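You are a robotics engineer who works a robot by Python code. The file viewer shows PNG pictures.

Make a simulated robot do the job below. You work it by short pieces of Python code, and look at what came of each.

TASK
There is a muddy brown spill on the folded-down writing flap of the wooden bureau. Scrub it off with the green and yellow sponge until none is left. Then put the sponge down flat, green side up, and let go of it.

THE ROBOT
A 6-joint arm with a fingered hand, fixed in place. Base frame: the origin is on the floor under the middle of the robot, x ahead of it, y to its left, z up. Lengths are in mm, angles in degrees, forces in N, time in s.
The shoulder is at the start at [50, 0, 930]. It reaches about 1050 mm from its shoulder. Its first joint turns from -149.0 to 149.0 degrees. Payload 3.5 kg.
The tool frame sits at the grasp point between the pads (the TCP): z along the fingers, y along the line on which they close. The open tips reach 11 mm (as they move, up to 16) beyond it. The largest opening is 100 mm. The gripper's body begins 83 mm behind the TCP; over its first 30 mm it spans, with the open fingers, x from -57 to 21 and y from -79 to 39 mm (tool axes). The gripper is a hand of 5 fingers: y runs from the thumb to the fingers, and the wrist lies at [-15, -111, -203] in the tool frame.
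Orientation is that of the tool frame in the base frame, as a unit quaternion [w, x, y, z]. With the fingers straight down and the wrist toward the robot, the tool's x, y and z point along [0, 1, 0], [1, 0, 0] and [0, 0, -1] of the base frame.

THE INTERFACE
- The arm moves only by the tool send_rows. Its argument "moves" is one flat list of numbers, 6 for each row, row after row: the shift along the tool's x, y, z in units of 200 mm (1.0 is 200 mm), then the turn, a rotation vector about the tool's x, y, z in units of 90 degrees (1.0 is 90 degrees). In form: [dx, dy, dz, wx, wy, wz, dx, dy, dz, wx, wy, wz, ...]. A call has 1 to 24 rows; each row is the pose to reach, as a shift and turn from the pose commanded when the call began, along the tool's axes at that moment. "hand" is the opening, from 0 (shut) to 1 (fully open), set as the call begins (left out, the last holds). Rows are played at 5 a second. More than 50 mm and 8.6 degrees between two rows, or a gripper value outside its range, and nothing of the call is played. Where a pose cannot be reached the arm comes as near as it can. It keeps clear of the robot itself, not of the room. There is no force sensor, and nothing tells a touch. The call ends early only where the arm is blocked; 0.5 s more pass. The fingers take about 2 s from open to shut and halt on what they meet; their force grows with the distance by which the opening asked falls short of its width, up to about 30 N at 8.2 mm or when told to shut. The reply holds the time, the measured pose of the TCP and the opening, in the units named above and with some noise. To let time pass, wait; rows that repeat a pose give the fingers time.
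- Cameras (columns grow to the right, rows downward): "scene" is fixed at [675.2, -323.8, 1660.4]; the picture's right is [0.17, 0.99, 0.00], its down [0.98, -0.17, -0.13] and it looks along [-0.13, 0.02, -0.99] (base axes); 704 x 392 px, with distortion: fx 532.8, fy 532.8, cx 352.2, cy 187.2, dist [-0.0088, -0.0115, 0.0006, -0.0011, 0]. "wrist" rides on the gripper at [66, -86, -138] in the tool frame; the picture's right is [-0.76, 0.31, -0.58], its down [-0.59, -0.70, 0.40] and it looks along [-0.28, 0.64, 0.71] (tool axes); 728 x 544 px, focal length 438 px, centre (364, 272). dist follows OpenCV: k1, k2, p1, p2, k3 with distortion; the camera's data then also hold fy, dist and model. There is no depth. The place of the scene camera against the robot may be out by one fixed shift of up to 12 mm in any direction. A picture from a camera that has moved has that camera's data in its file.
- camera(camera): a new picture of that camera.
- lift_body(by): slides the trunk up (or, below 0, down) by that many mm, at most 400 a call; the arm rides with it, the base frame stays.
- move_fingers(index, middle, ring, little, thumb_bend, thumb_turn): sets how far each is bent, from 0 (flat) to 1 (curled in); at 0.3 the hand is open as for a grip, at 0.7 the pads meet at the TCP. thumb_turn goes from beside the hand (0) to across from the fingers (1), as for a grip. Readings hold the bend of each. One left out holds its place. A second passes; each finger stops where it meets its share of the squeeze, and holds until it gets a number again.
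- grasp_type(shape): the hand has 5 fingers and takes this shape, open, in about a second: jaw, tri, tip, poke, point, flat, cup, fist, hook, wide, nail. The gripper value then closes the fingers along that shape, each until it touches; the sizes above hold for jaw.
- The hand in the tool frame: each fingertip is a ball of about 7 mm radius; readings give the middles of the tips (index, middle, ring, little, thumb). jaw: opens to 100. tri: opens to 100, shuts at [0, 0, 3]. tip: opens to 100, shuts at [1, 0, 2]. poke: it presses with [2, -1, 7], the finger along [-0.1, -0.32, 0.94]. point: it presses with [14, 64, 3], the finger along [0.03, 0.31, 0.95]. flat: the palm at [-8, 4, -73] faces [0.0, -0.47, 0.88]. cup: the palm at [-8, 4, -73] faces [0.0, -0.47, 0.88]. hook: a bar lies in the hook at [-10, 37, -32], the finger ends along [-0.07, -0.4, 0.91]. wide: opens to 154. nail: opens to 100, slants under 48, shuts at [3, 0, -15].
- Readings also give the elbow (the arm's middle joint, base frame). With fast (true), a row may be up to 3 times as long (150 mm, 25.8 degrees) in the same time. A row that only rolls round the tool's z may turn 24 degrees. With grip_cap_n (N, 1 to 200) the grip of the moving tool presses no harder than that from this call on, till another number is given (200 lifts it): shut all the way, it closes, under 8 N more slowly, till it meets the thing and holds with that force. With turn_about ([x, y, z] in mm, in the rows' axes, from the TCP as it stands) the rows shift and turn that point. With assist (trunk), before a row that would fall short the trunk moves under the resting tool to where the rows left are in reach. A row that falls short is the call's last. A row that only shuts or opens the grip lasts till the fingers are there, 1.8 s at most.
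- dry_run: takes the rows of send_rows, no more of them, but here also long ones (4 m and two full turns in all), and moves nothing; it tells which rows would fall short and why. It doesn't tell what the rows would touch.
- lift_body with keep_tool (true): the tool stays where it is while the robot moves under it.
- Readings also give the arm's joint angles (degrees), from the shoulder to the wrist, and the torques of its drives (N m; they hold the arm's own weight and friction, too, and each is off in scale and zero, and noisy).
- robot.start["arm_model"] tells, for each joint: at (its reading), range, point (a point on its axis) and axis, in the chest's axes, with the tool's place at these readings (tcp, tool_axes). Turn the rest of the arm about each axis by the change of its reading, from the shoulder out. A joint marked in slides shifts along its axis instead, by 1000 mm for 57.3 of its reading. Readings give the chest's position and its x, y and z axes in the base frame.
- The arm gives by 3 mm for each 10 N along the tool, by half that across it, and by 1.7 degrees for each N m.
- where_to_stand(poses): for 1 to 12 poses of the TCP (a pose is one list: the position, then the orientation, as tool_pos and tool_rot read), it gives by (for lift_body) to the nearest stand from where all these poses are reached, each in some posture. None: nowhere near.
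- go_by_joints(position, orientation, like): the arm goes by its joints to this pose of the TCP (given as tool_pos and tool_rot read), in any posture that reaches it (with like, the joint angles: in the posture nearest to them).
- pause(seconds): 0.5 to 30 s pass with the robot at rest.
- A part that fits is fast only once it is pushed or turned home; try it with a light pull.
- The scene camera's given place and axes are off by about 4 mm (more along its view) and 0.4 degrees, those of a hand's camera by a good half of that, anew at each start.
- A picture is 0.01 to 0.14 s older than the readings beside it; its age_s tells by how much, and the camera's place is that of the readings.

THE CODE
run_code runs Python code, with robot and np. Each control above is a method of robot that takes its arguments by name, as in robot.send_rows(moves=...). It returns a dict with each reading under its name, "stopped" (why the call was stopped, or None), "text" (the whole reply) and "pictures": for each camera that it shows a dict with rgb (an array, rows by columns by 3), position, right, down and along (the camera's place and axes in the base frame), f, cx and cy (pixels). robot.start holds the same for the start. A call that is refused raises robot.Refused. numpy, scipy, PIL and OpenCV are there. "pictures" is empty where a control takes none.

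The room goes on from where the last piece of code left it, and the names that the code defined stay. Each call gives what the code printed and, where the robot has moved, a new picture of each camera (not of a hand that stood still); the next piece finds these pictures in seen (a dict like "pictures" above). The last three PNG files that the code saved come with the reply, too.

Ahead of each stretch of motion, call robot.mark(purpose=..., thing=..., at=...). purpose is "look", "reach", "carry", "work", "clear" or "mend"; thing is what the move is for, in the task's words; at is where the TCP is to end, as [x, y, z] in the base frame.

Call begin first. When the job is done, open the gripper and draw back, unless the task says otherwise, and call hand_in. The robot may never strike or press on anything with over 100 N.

Request:
begin()

```text
The code runs in /workdir/runs/start0.
time: 0.0
tool_pos: [601.3, 145.8, 960.1]
tool_rot: [0.0, 0.707, 0.707, 0.0]
opening: 99.8
shape: jaw
bend: [0.3, 0.3, 0.3, 0.3, 0.3, 0.98]
fingertips: [[5.9, 54.3, -0.1], [-10.8, 57.2, 4.3], [-28.2, 57.2, 0.2], [-42.7, 53.7, -21.1], [0.5, -57.7, 2.3]]
joint angles: [-16.3, 116.9, 0.0, 2.0, -9.8, -81.1, 14.6]
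joint torques: [-0.32, 16.47, -0.17, 9.13, -0.25, 0.89, 0.09]
elbow: [405.6, 101.7, 1117.5]
trunk travel left (down, up): [-425.0, 285.0]
chest position: [-1.9, 0.7, 930.0]
chest axes: [[1.0, 0.0004, 0.0008], [-0.0004, 1.0, -0.0009], [-0.0008, 0.0009, 1.0]]
at 0 s; pictures: scene, wrist
```

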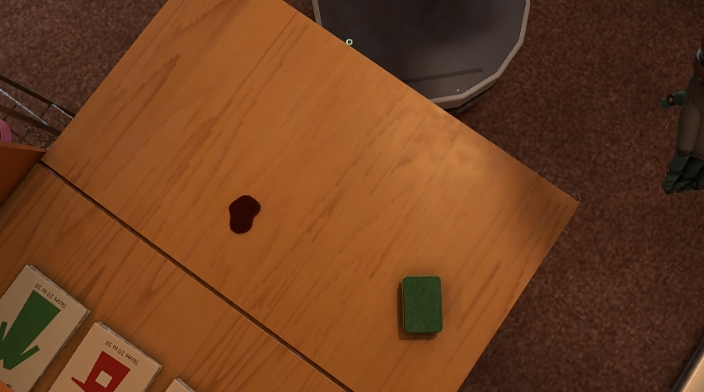

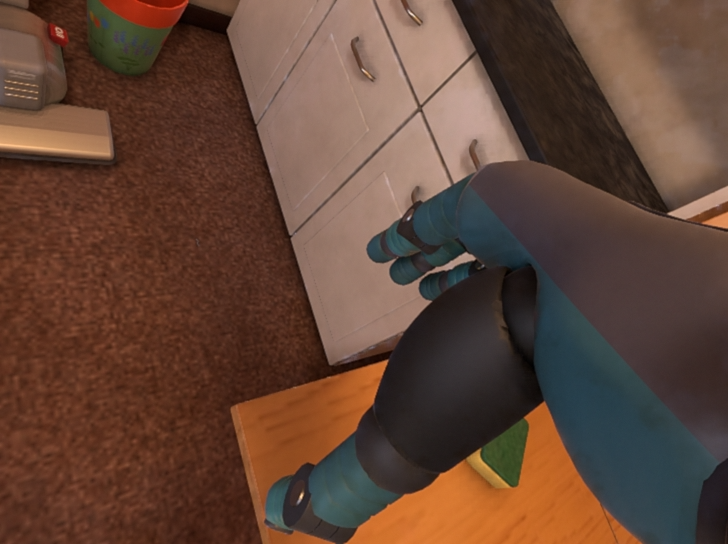

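```python
from PIL import Image
import cv2
s=robot.start
for k,v in s.items():
    if k not in('pictures','text'): print(k,v)
for n,p in s['pictures'].items():
    print(n,{k:v for k,v in p.items() if k!='rgb'})
sc=s['pictures']['scene']; wr=s['pictures']['wrist']
Image.fromarray(sc['rgb']).resize((1408*1,784),Image.LANCZOS).save('a.png')
Image.fromarray(sc['rgb'][255:355,375:475]).resize((900,900),Image.BICUBIC).save('b.png')
Image.fromarray(wr['rgb'][395:515,440:560]).resize((960,960),Image.BICUBIC).save('c.png')
```

```text
stopped None
time 0.0
tool_pos [601.3, 145.8, 960.1]
tool_rot [0.0, 0.707, 0.707, 0.0]
opening 99.8
shape jaw
bend [0.3, 0.3, 0.3, 0.3, 0.3, 0.98]
fingertips [[5.9, 54.3, -0.1], [-10.8, 57.2, 4.3], [-28.2, 57.2, 0.2], [-42.7, 53.7, -21.1], [0.5, -57.7, 2.3]]
joint angles [-16.3, 116.9, 0.0, 2.0, -9.8, -81.1, 14.6]
joint torques [-0.32, 16.47, -0.17, 9.13, -0.25, 0.89, 0.09]
elbow [405.6, 101.7, 1117.5]
trunk travel left (down, up) [-425.0, 285.0]
chest position [-1.9, 0.7, 930.0]
chest axes [[1.0, 0.0004, 0.0008], [-0.0004, 1.0, -0.0009], [-0.0008, 0.0009, 1.0]]
arm_model {'at': [-16.27, 116.9, 0.0, 1.99, -9.8, -81.14, 14.63], 'range': [[-147.0, 147.0], [38.0, 138.0], [0.0, 0.0], [0.0, 19.0], [-164.0, 164.0], [-115.0, 115.0], [-172.0, 172.0]], 'point': [[50.7, -0.8, -129.7], [50.8, -0.9, 0.3], [359.1, 88.9, 162.9], [406.0, 102.6, 187.7], [406.0, 102.6, 187.7], [491.6, 127.5, 232.9], [530.7, 127.6, 180.9]], 'axis': [[-0.0008, 0.0009, -1.0], [0.2802, -0.9599, -0.0011], [0.0, 0.0, 0.0], [0.8565, 0.2495, 0.4519], [0.8565, 0.2495, 0.4519], [0.2023, -0.9676, 0.1508], [0.6011, 0.0012, -0.7991]], 'slides': [False, False, False, True, False, False, False], 'tcp': [602.6, 142.8, 29.8], 'tool_axes': [[-0.0005, 1.0, 0.0011], [1.0, 0.0005, -0.0008], [-0.0008,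 0.0011, -1.0]]}
scene {'position': array([ 675.2, -323.8, 1660.4]), 'right': array([0.172 , 0.9851, 0.    ]), 'down': array([ 0.9767, -0.1705, -0.1302]), 'along': array([-0.1282,  0.0224, -0.9915]), 'f': 532.8, 'cx': 352.2, 'cy': 187.2, 'fy': 532.8, 'dist': array([-0.0088, -0.0115,  0.0006, -0.0011,  0.    ]), 'model': 'radial', 'age_s': 0.115}
wrist {'position': array([ 514. ,  211.2, 1099.3]), 'right': array([ 0.3071, -0.7564,  0.5774]), 'down': array([-0.7018, -0.5899, -0.3995]), 'along': array([ 0.6427, -0.2827, -0.712 ]), 'f': 437.7, 'cx': 364.0, 'cy': 272.0, 'age_s': 0.035}
at 0 s; pictures: a.png, b.png, c.png
```

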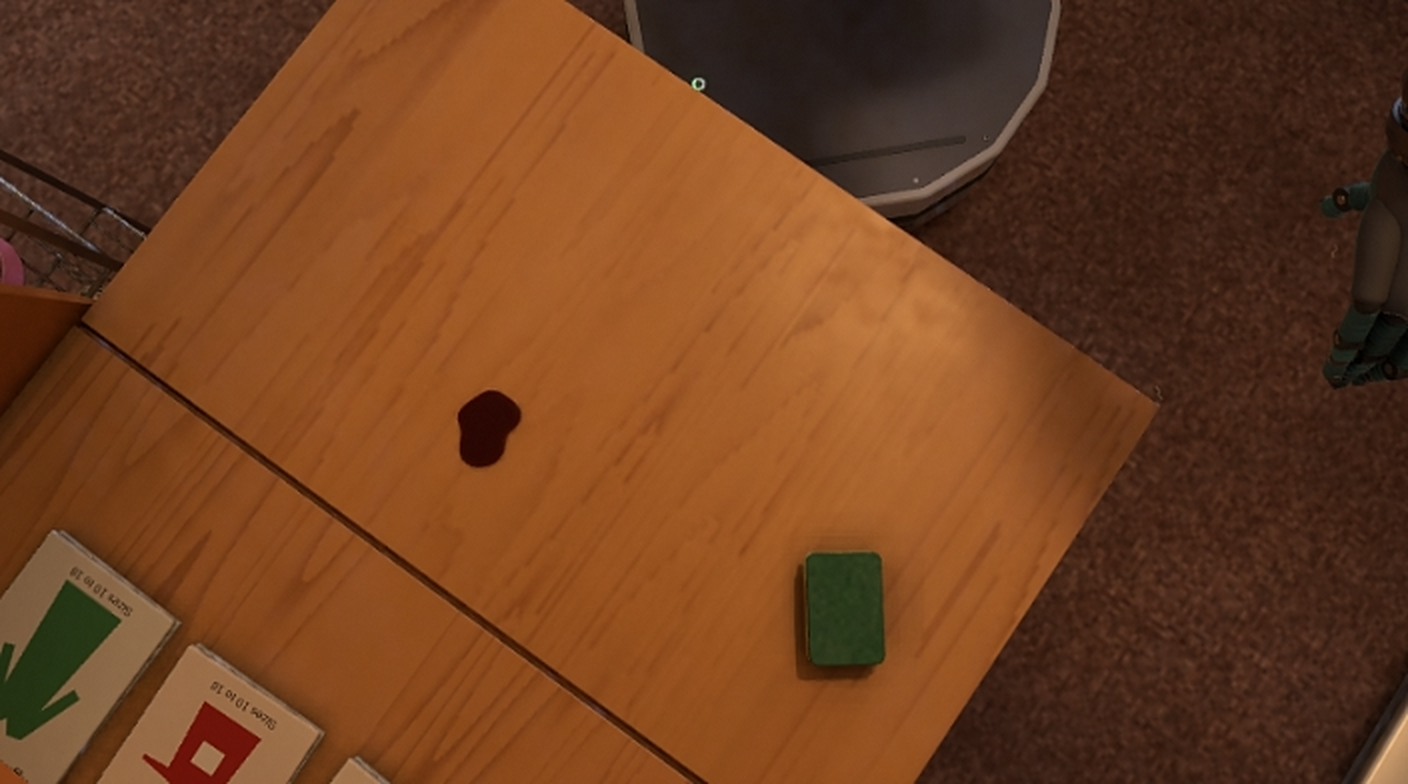

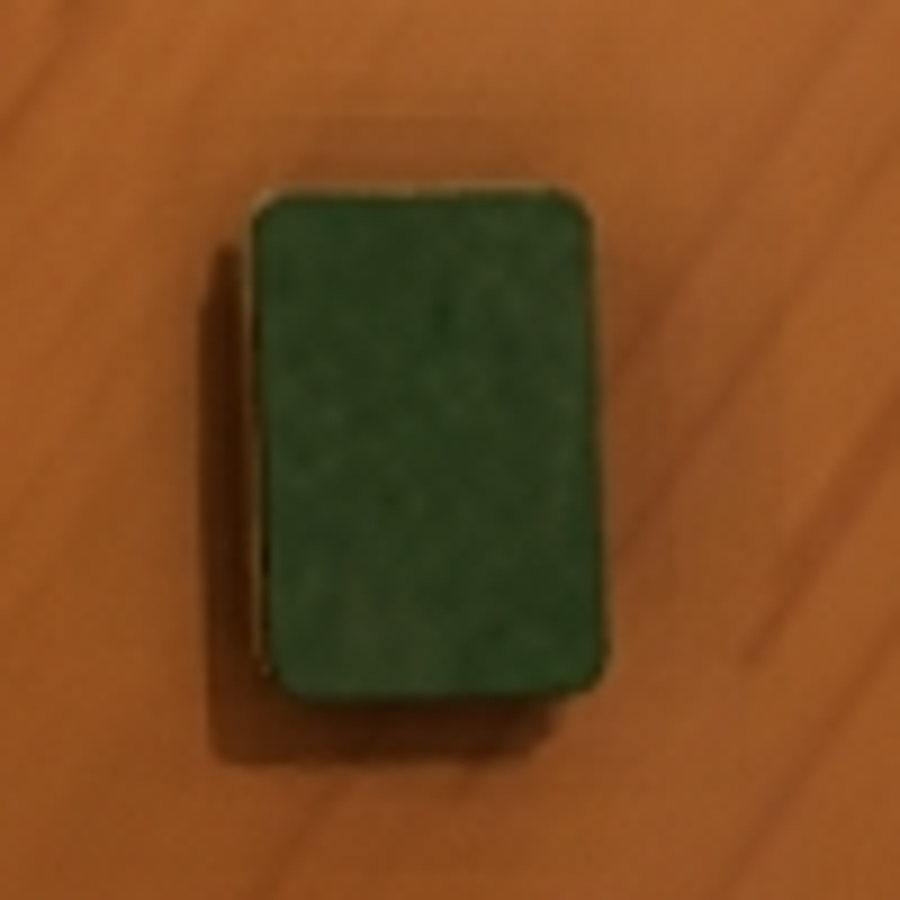

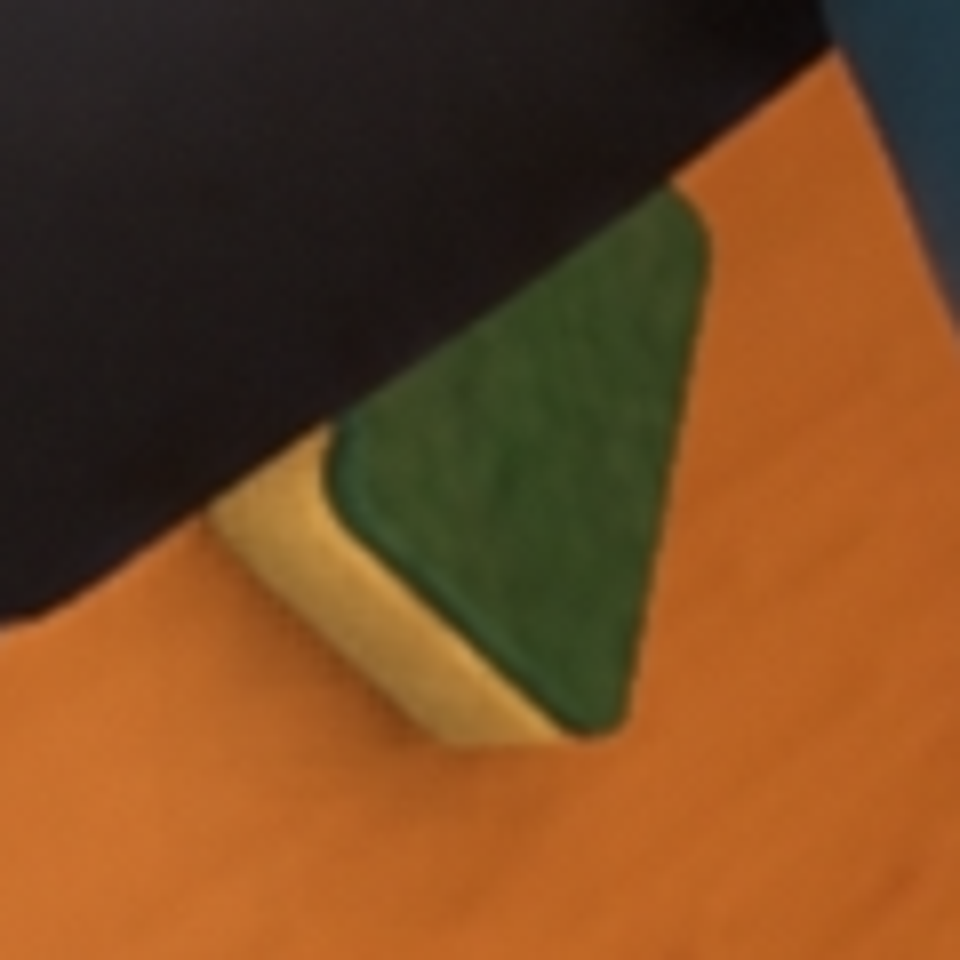

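```python
def ray(p,u,v):
    if 'dist' in p:
        K=np.array([[p['f'],0,p['cx']],[0,p.get('fy',p['f']),p['cy']],[0,0,1]])
        x,y=cv2.undistortPoints(np.array([[[u,v]]],float),K,np.array(p['dist']))[0,0]
    else: x,y=(u-p['cx'])/p['f'],(v-p['cy'])/p['f']
    d=np.array(p['along'])+x*np.array(p['right'])+y*np.array(p['down'])
    return np.array(p['position'],float),d/np.linalg.norm(d)
def onz(p,u,v,z):
    o,d=ray(p,u,v); return o+d*(z-o[2])/d[2]
def proj(p,X):
    X=np.atleast_2d(X)-p['position']
    c=np.stack([X@p['right'],X@p['down'],X@p['along']],1)
    K=np.array([[p['f'],0,p['cx']],[0,p.get('fy',p['f']),p['cy']],[0,0,1]])
    return cv2.projectPoints(c,np.zeros(3),np.zeros(3),K,np.array(p.get('dist',np.zeros(5))))[0][:,0]
def tri(rs):
    A=sum(np.eye(3)-np.outer(d,d) for o,d in rs); b=sum((np.eye(3)-np.outer(d,d))@o for o,d in rs)
    X=np.linalg.solve(A,b); return X,[np.linalg.norm(np.cross(X-o,d)) for o,d in rs]
np.set_printoptions(precision=1,suppress=True)
print(tri([ray(sc,580,201.5),ray(wr,231,406)]))
# sponge corners: scene
S={'tl':(375+248/9,255+192/9),'tr':(375+590/9,255+188/9),'br':(375+612/9,255+694/9),'bl':(375+272/9,255+700/9)}
W={'tl':(440+615/8,395+770/8),'tr':(440+312/8,395+495/8),'bl':(440+720/8,395+215/8)}
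for k in W: print(k,tri([ray(sc,S[k][0]-.5,S[k][1]-.5),ray(wr,W[k][0]-.5,W[k][1]-.5)]))
def crop(p,x0,y0,x1,y1,k,name):
    Image.fromarray(p['rgb'][y0:y1,x0:x1]).resize(((x1-x0)*k,(y1-y0)*k),Image.BICUBIC).save(name)
crop(sc,540,170,610,240,12,'a.png'); crop(wr,200,370,300,470,9,'b.png')
Image.fromarray(wr['rgb']).resize((1456,1088),Image.LANCZOS).save('c.png')
```

```text
(array([650.2, 112.6, 678.7]), [np.float64(3.3398139772221915), np.float64(3.3398139772220907)])
tl (array([ 725.3, -242.2,  716.9]), [np.float64(3.4052142247649395), np.float64(3.405214224764902)])
tr (array([ 736.5, -175.6,  713.4]), [np.float64(3.74582010001715), np.float64(3.7458201000173053)])
bl (array([ 821.8, -254.3,  719.5]), [np.float64(5.208813211484251), np.float64(5.208813211484255)])
at 0 s; pictures: a.png, b.png, c.png
```

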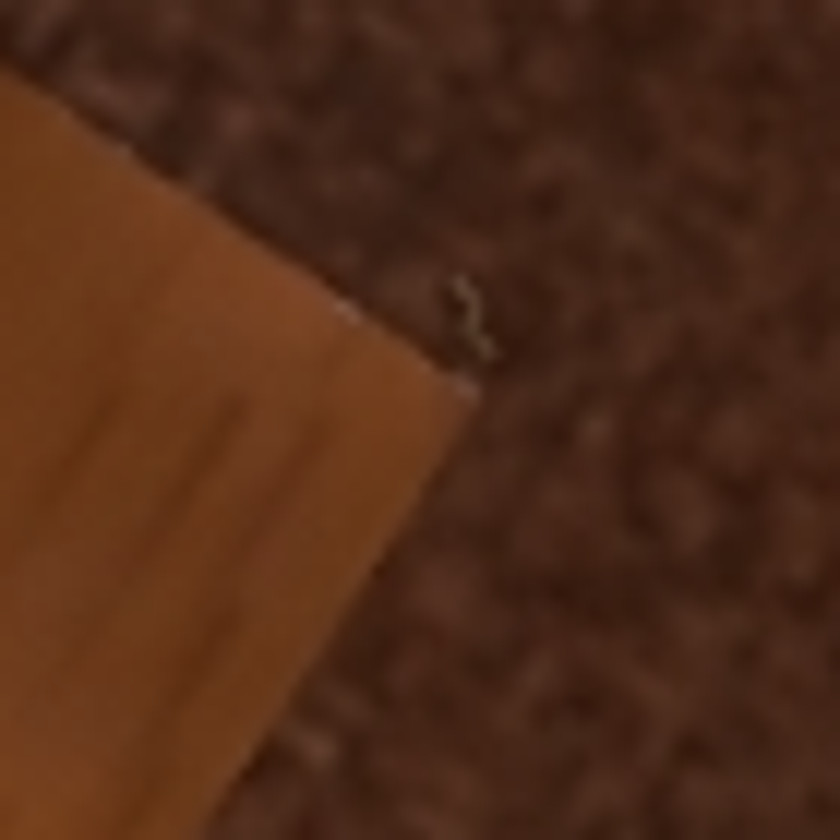

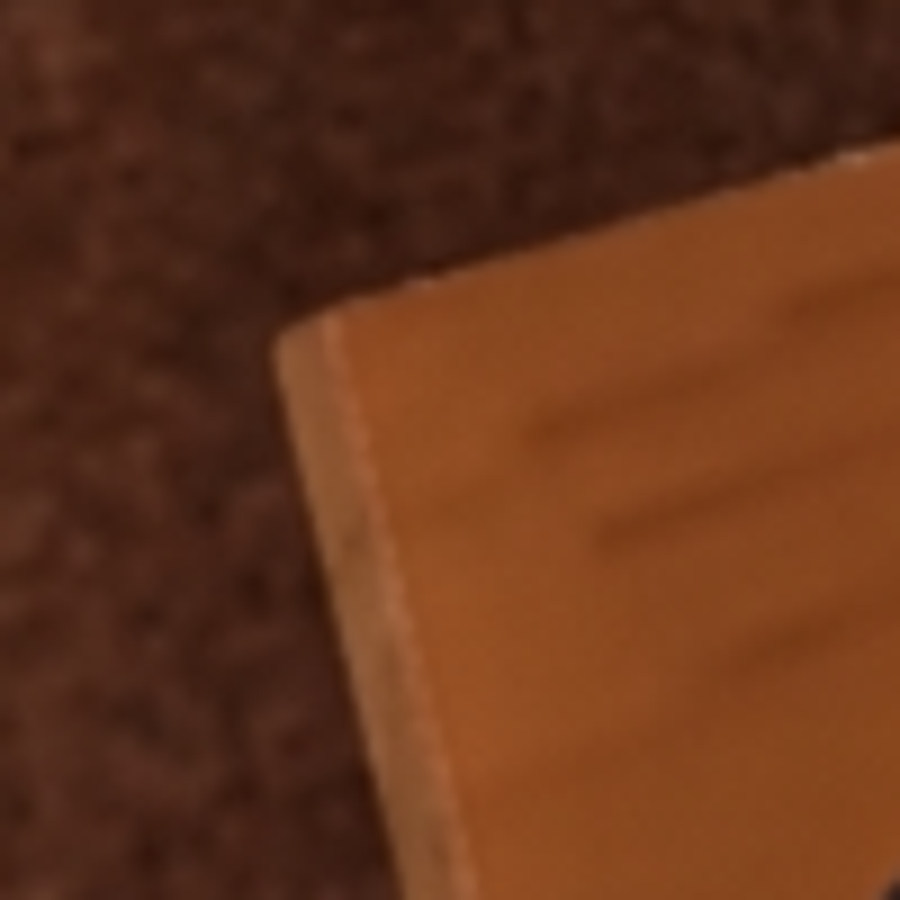

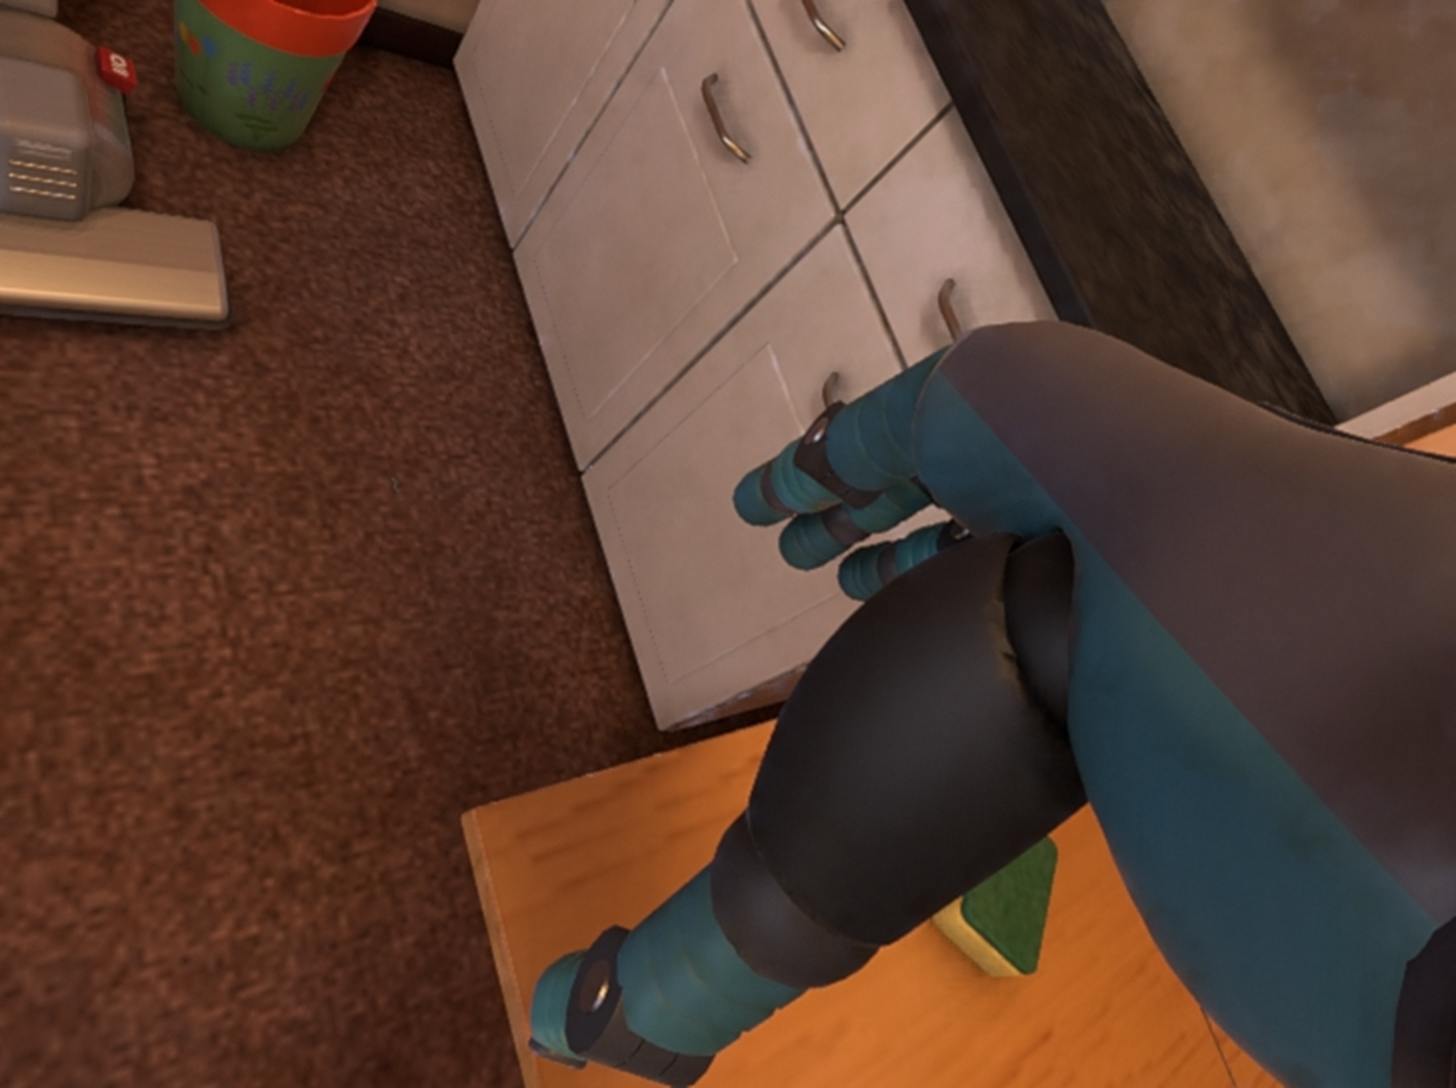

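```python
from scipy.spatial.transform import Rotation as Rot
def Rq(q): return Rot.from_quat([q[1],q[2],q[3],q[0]]).as_matrix()
def qR(R):
    q=Rot.from_matrix(R).as_quat(); return [float(q[3]),float(q[0]),float(q[1]),float(q[2])]
print(tri([ray(sc,579.5,202.3),ray(wr,235.6,404.4)]))
R0=Rq(s['tool_rot']); tips=np.array(s['fingertips'])@R0.T+s['tool_pos']
print(tips); ps=proj(sc,tips); pw=proj(wr,tips); print(ps,pw)
def ov(p,pts,x0,y0,x1,y1,k,name,gain=1,rad=4):
    im=np.array(Image.fromarray(p['rgb'][y0:y1,x0:x1]).resize(((x1-x0)*k,(y1-y0)*k),Image.BICUBIC))
    im=np.clip(im*float(gain),0,255).astype(np.uint8)
    for u,v in pts: cv2.circle(im,(int((u+.5-x0)*k),int((v+.5-y0)*k)),rad,(255,0,255),-1)
    Image.fromarray(im).save(name)
ov(sc,ps,630,70,704,210,7,'a.png',2.5)
ov(wr,pw,230,180,500,544,3,'b.png',1.3)
for z in (685,):
    for n,(u,v) in dict(spill=(244,214),c1=(580,202),hingeL=(41,161),hingeR=(352,391),edgeR=(459,391),edgeF=(283,0),edgeL=(168,0),book1=(89,311),book2=(161,368),book1b=(28,265)).items(): print(n,onz(sc,u,v,z))
for k in S: print(k,onz(sc,S[k][0]-.5,S[k][1]-.5,717))
```

```text
(array([652. , 110. , 682.3]), [np.float64(3.839128387766309), np.float64(3.8391283877663107)])
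[[655.6 151.7 960.2]
 [658.5 135.  955.8]
 [658.5 117.6 959.9]
 [655.  103.1 981.2]
 [543.6 146.3 957.8]]
[[699.6 180.6]
 [686.2 185.2]
 [675.7 187. ]
 [674.1 184.2]
 [673.9 101.7]] [[381.3 253.6]
 [402.7 273.8]
 [433.5 291. ]
 [485.3 297.6]
 [289.5 506.6]]
spill [ 563.8 -505.7  685. ]
c1 [648.4 107.8 685. ]
hingeL [ 400.6 -864.4  685. ]
hingeR [ 905.3 -364.2  685. ]
edgeR [ 938.  -178.5  685. ]
edgeF [ 165.3 -370.8  685. ]
edgeL [ 126.5 -590.6  685. ]
book1 [ 688.5 -805.6  685. ]
book2 [ 808.8 -690.5  685. ]
book1b [ 588.1 -906.6  685. ]
tl [ 722.1 -243.5  717. ]
tr [ 732.9 -177.8  717. ]
br [ 827.7 -192.1  717. ]
bl [ 817.5 -256.5  717. ]
at 0 s; pictures: a.png, b.png
```

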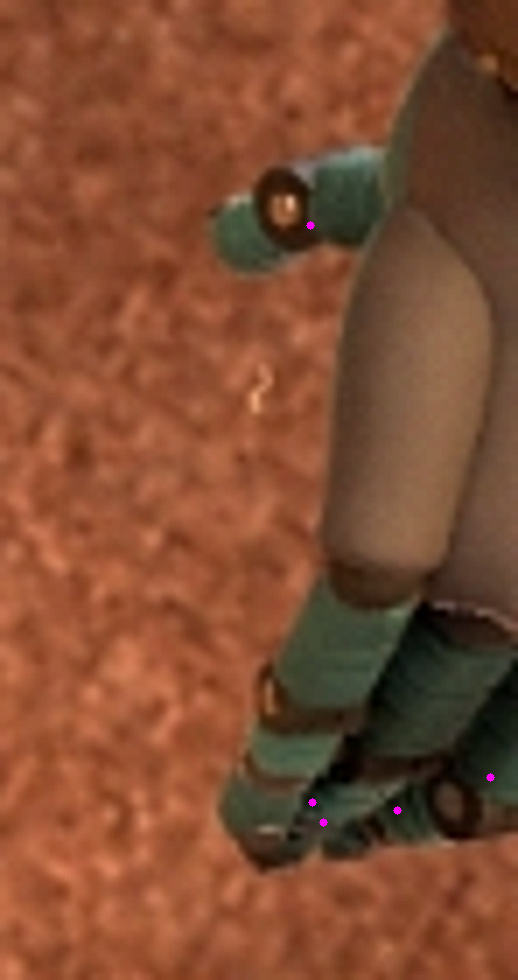

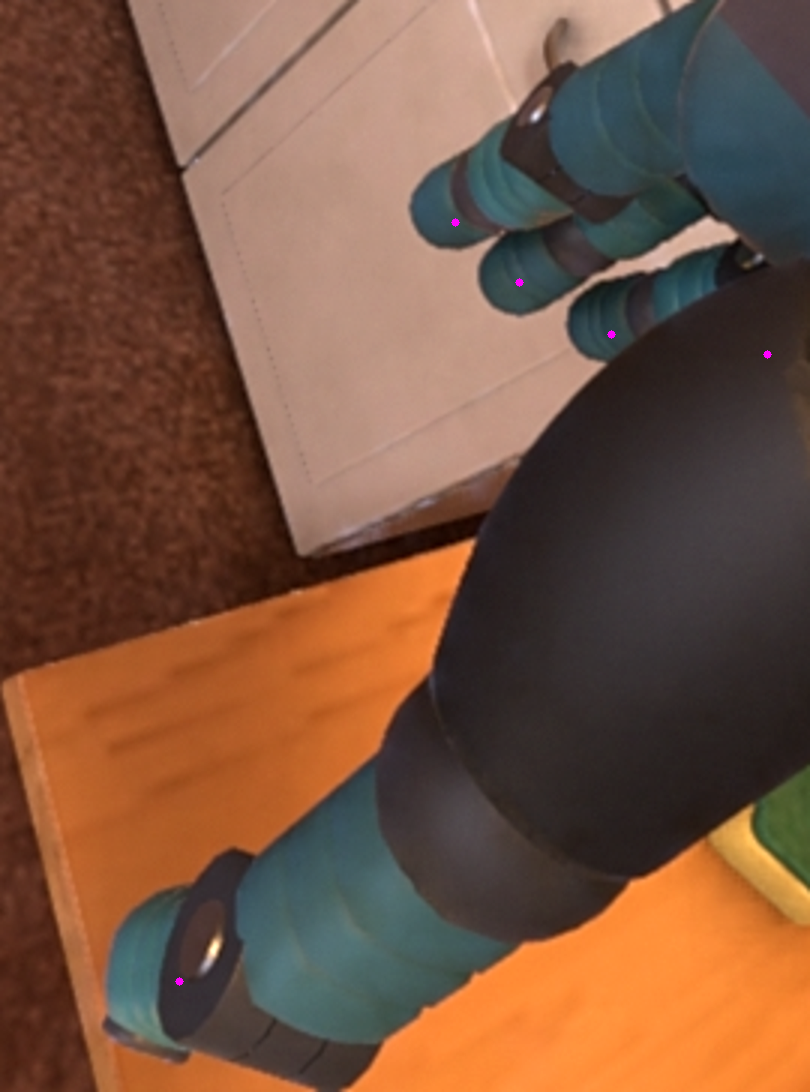

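```python
def Ryaw(a):
    a=np.radians(a); y=np.array([np.cos(a),np.sin(a),0]); z=np.array([0,0,-1.]); return np.stack([np.cross(y,z),y,z],1)
cmd={'p':np.array(s['tool_pos'],float),'R':Ryaw(0)}
def rows(poses):
    out=[]
    for p,R in poses:
        out+=list(cmd['R'].T@(np.array(p)-cmd['p'])/200)+list(np.degrees(Rot.from_matrix(cmd['R'].T@R).as_rotvec())/90)
    return [float(x) for x in out]
log=[]
def go(poses,**kw):
    r=robot.send_rows(moves=rows(poses),**kw)
    cmd['p']=np.array(poses[-1][0],float); cmd['R']=poses[-1][1]
    log.append(r)
    print('stopped',r['stopped'],'t',r['time'],'pos',r['tool_pos'],'cmd',cmd['p'],'rot err',np.degrees(Rot.from_matrix(Rq(r['tool_rot'])@cmd['R'].T).as_rotvec()),'open',r['opening'])
    print('  q',r['joint angles'],'tau',r['joint torques'],'chest',r['chest position'])
    return r
for yaw in (-98.2,81.8):
    P=[([778,-209,800],Ryaw(yaw)),([778,-209,708],Ryaw(yaw)),([565,-498,708],Ryaw(yaw))]
    print(yaw,robot.dry_run(moves=rows(P))['text'])
    print(robot.where_to_stand(poses=[list(p)+qR(R) for p,R in P])['text'])
```

```text
-98.2 every row is in reach
fingertips at the last pose, as now bent (base frame): [[564.0, -555.0, 708.0], [547.0, -555.0, 704.0], [530.0, -552.0, 708.0], [516.0, -546.0, 729.0], [574.0, -443.0, 705.0]]
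by: 0.0
81.8 would fall short: row 1, 2, 3 (row 1: the arm would meet the robot's body; short by 146.0 mm and 28.0 degrees; another posture of the arm reaches the last pose; with assist the robot looks for a place from which the rows are in reach)
fingertips at the last pose, as now bent (base frame): [[568.0, -445.0, 708.0], [585.0, -445.0, 704.0], [602.0, -448.0, 708.0], [616.0, -454.0, 729.0], [558.0, -557.0, 705.0]]
by: None
at 0 s; pictures: scene, wrist
```

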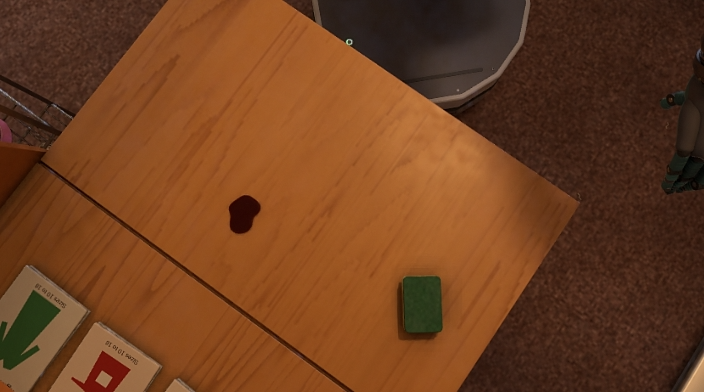

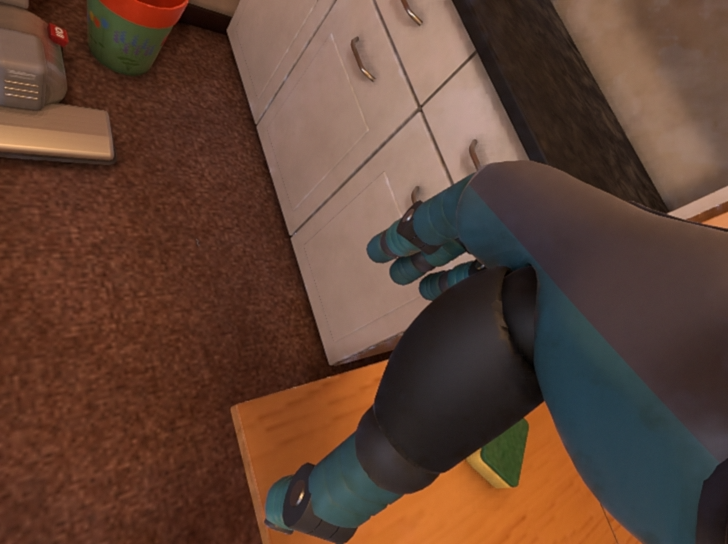

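```python
def ease(n,a=0.25):
    t=(np.arange(2000)+.5)/2000; v=np.minimum(1,np.minimum(t,1-t)/a); c=np.cumsum(v)/v.sum()
    return [c[int(round(2000*i/n))-1] for i in range(1,n+1)]
def bez(P,t):
    P=[np.array(p,float) for p in P]
    while len(P)>1: P=[a+(b-a)*t for a,b in zip(P,P[1:])]
    return P[0]
def curve(P,y0,y1,n,a=0.25):
    ts=np.linspace(0,1,400); C=np.array([bez(P,t) for t in ts]); L=np.r_[0,np.cumsum(np.linalg.norm(np.diff(C,axis=0),axis=1))]
    return [(bez(P,np.interp(e*L[-1],L,ts)),Ryaw(y0+(y1-y0)*e)) for e in ease(n,a)]
YG=-98.2
tgt=[783,-210,790]
P=curve([cmd['p'],[760,-170,920],tgt],0,YG,16,0.22)
d=robot.dry_run(moves=rows(P)); print(d['text'])
if 'every row' in d['text']:
    robot.mark(purpose='reach',thing='green and yellow sponge',at=tgt)
    r=go(P)
```

```text
every row is in reach
fingertips at the last pose, as now bent (base frame): [[782.0, -267.0, 790.0], [765.0, -267.0, 786.0], [748.0, -264.0, 790.0], [734.0, -258.0, 811.0], [792.0, -155.0, 787.0]]
stopped None t 3.6 pos [783.4, -211.3, 788.7] cmd [ 783. -210.  790.] rot err [-0.1  0.   0.2] open 99.8
  q [7.7, 94.7, 0.0, 15.1, -37.2, -94.0, 87.4] tau [-0.24, 24.89, -0.05, 1.72, -1.02, 0.24, 0.06] chest [0.2, 0.6, 930.9]
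at 4 s; pictures: scene, wrist
```

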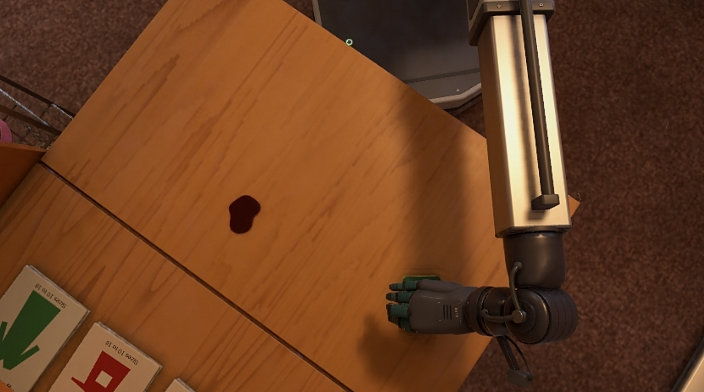

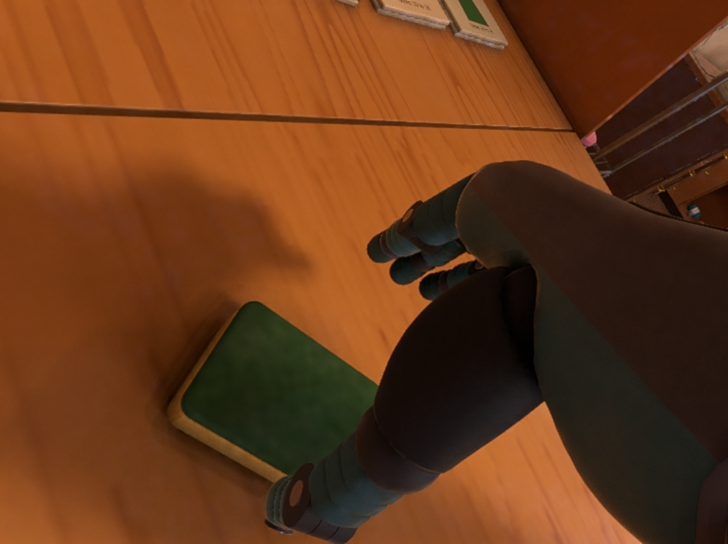

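```python
w1=seen['wrist']; s1=seen['scene']; r1=r
print({k:v for k,v in w1.items() if k!='rgb'})
ov(w1,[],150,280,400,510,5,'a.png',1.8)
def ortho(p,z,x0,x1,y0,y1,k):
    xs=np.arange(x0,x1,1/k); ys=np.arange(y0,y1,1/k)
    X,Y=np.meshgrid(xs,ys,indexing='ij')
    Pw=np.stack([X.ravel(),Y.ravel(),np.full(X.size,z)],1)-p['position']
    c=np.stack([Pw@p['right'],Pw@p['down'],Pw@p['along']],1); x=c[:,0]/c[:,2]; y=c[:,1]/c[:,2]
    if 'dist' in p:
        k1,k2,p1,p2,k3=p['dist']; r2=x*x+y*y; f=1+k1*r2+k2*r2**2
        x,y=x*f+2*p1*x*y+p2*(r2+2*x*x), y*f+p1*(r2+2*y*y)+2*p2*x*y
    u=(x*p['f']+p['cx']).reshape(X.shape).astype(np.float32); v=(y*p['f']+p['cy']).reshape(X.shape).astype(np.float32)
    return cv2.remap(p['rgb'],u,v,cv2.INTER_CUBIC)
ims=[ortho(p,717,690,870,-300,-120,3) for p in (sc,wr,w1)]
im=np.clip(np.hstack(ims)*1.5,0,255).astype(np.uint8)
Image.fromarray(im).save('b.png')
ims=[ortho(p,685,400,1000,-900,-100,0.9) for p in (sc,w1)]
Image.fromarray(np.clip(np.hstack(ims)*1.3,0,255).astype(np.uint8)).save('c.png')
```

```text
{'position': array([ 860.8, -134.9,  928.3]), 'right': array([-0.8, -0.2,  0.6]), 'down': array([-0.5,  0.8, -0.4]), 'along': array([-0.4, -0.6, -0.7]), 'f': 437.7, 'cx': 364.0, 'cy': 272.0, 'age_s': 0.032}
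at 4 s; pictures: a.png, b.png, c.png
```

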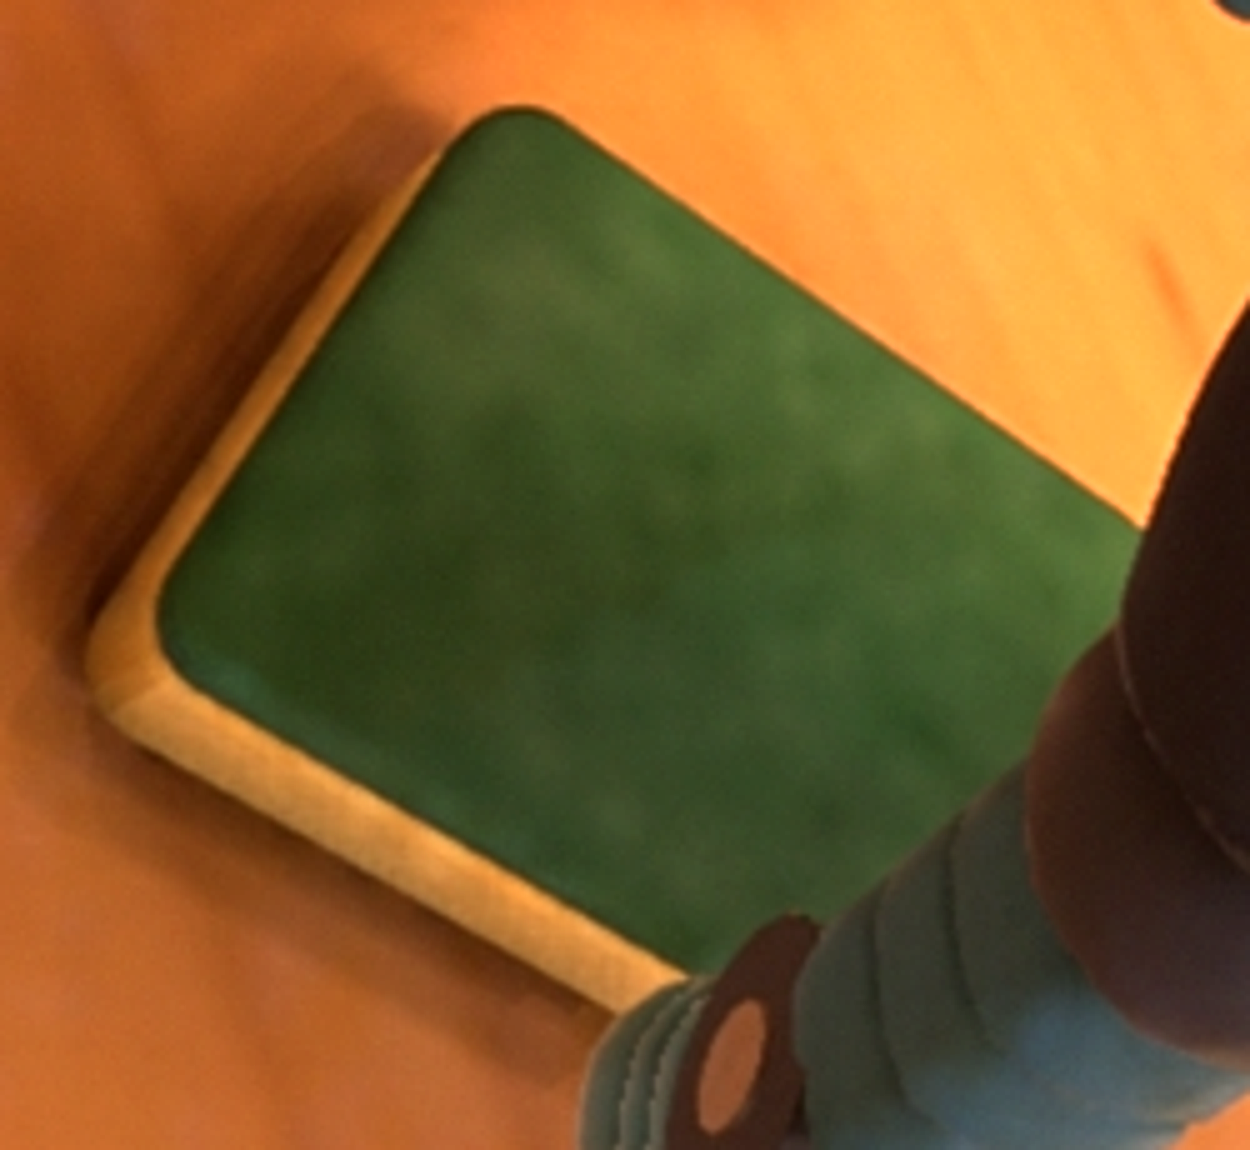

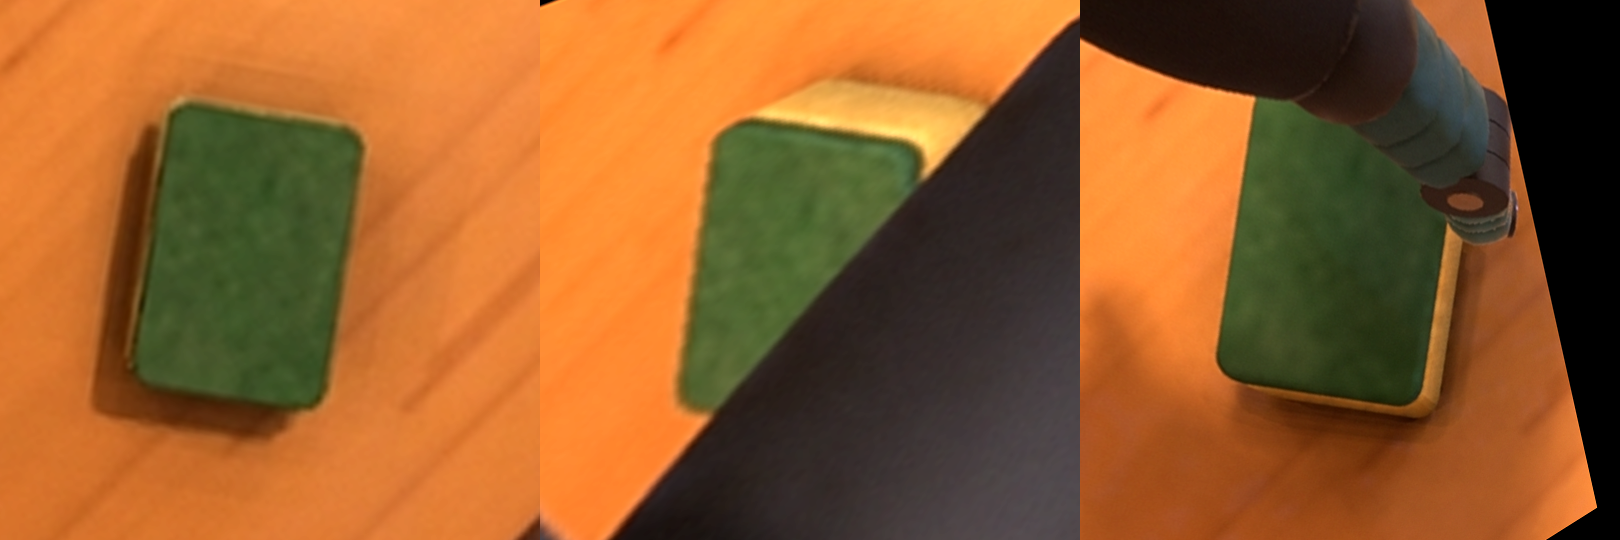

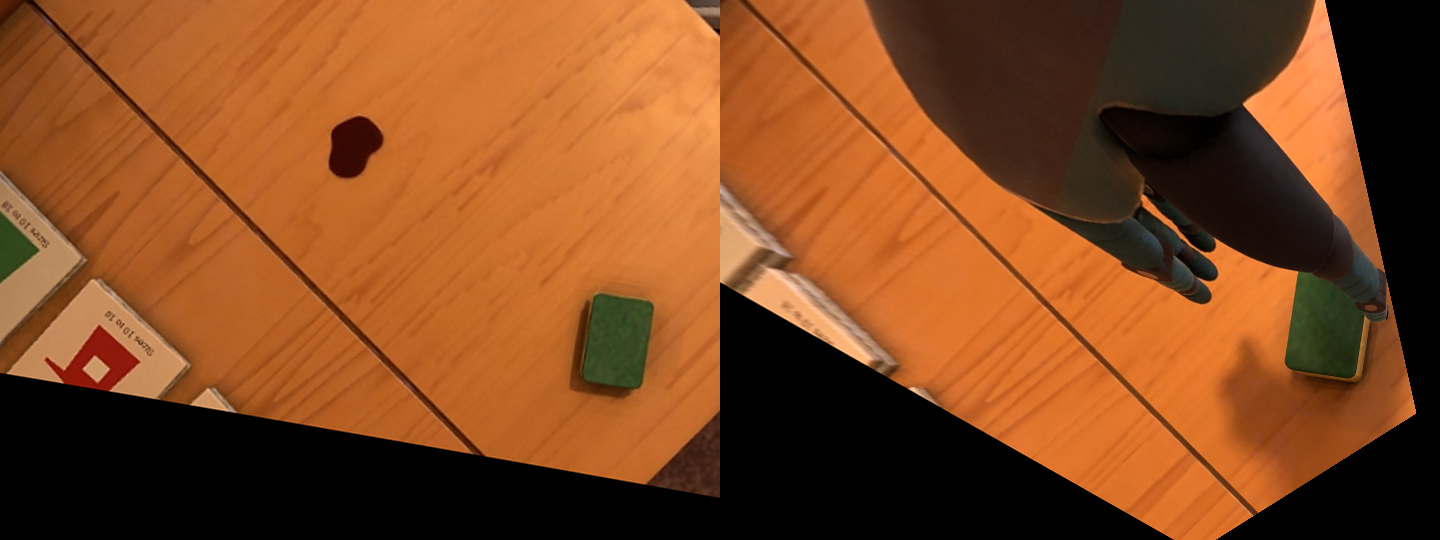

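```python
def hp(im,s1=1.0,s2=10):
    g=np.log(im[...,0].astype(np.float32)+im[...,1]+10); return cv2.GaussianBlur(g,(0,0),s1)-cv2.GaussianBlur(g,(0,0),s2)
def showhp(im): return np.clip(128+hp(im)*1800,0,255).astype(np.uint8)
Z=690
A=ortho(sc,Z,550,950,-560,-60,1.6);B=ortho(w1,Z,550,950,-560,-60,1.6)
Image.fromarray(np.hstack([showhp(A),showhp(B)])).save('a.png')
A=ortho(sc,Z,500,950,-400,130,1.5);B=ortho(wr,Z,500,950,-400,130,1.5)
Image.fromarray(np.hstack([showhp(A),showhp(B)])).save('b.png')
R1=Rq(r1['tool_rot']); tips1=np.array(r1['fingertips'])@R1.T+r1['tool_pos']
ov(s1,proj(s1,tips1),370,260,480,350,10,'c.png',2.2)
```

```text
at 4 s; pictures: a.png, b.png, c.png
```

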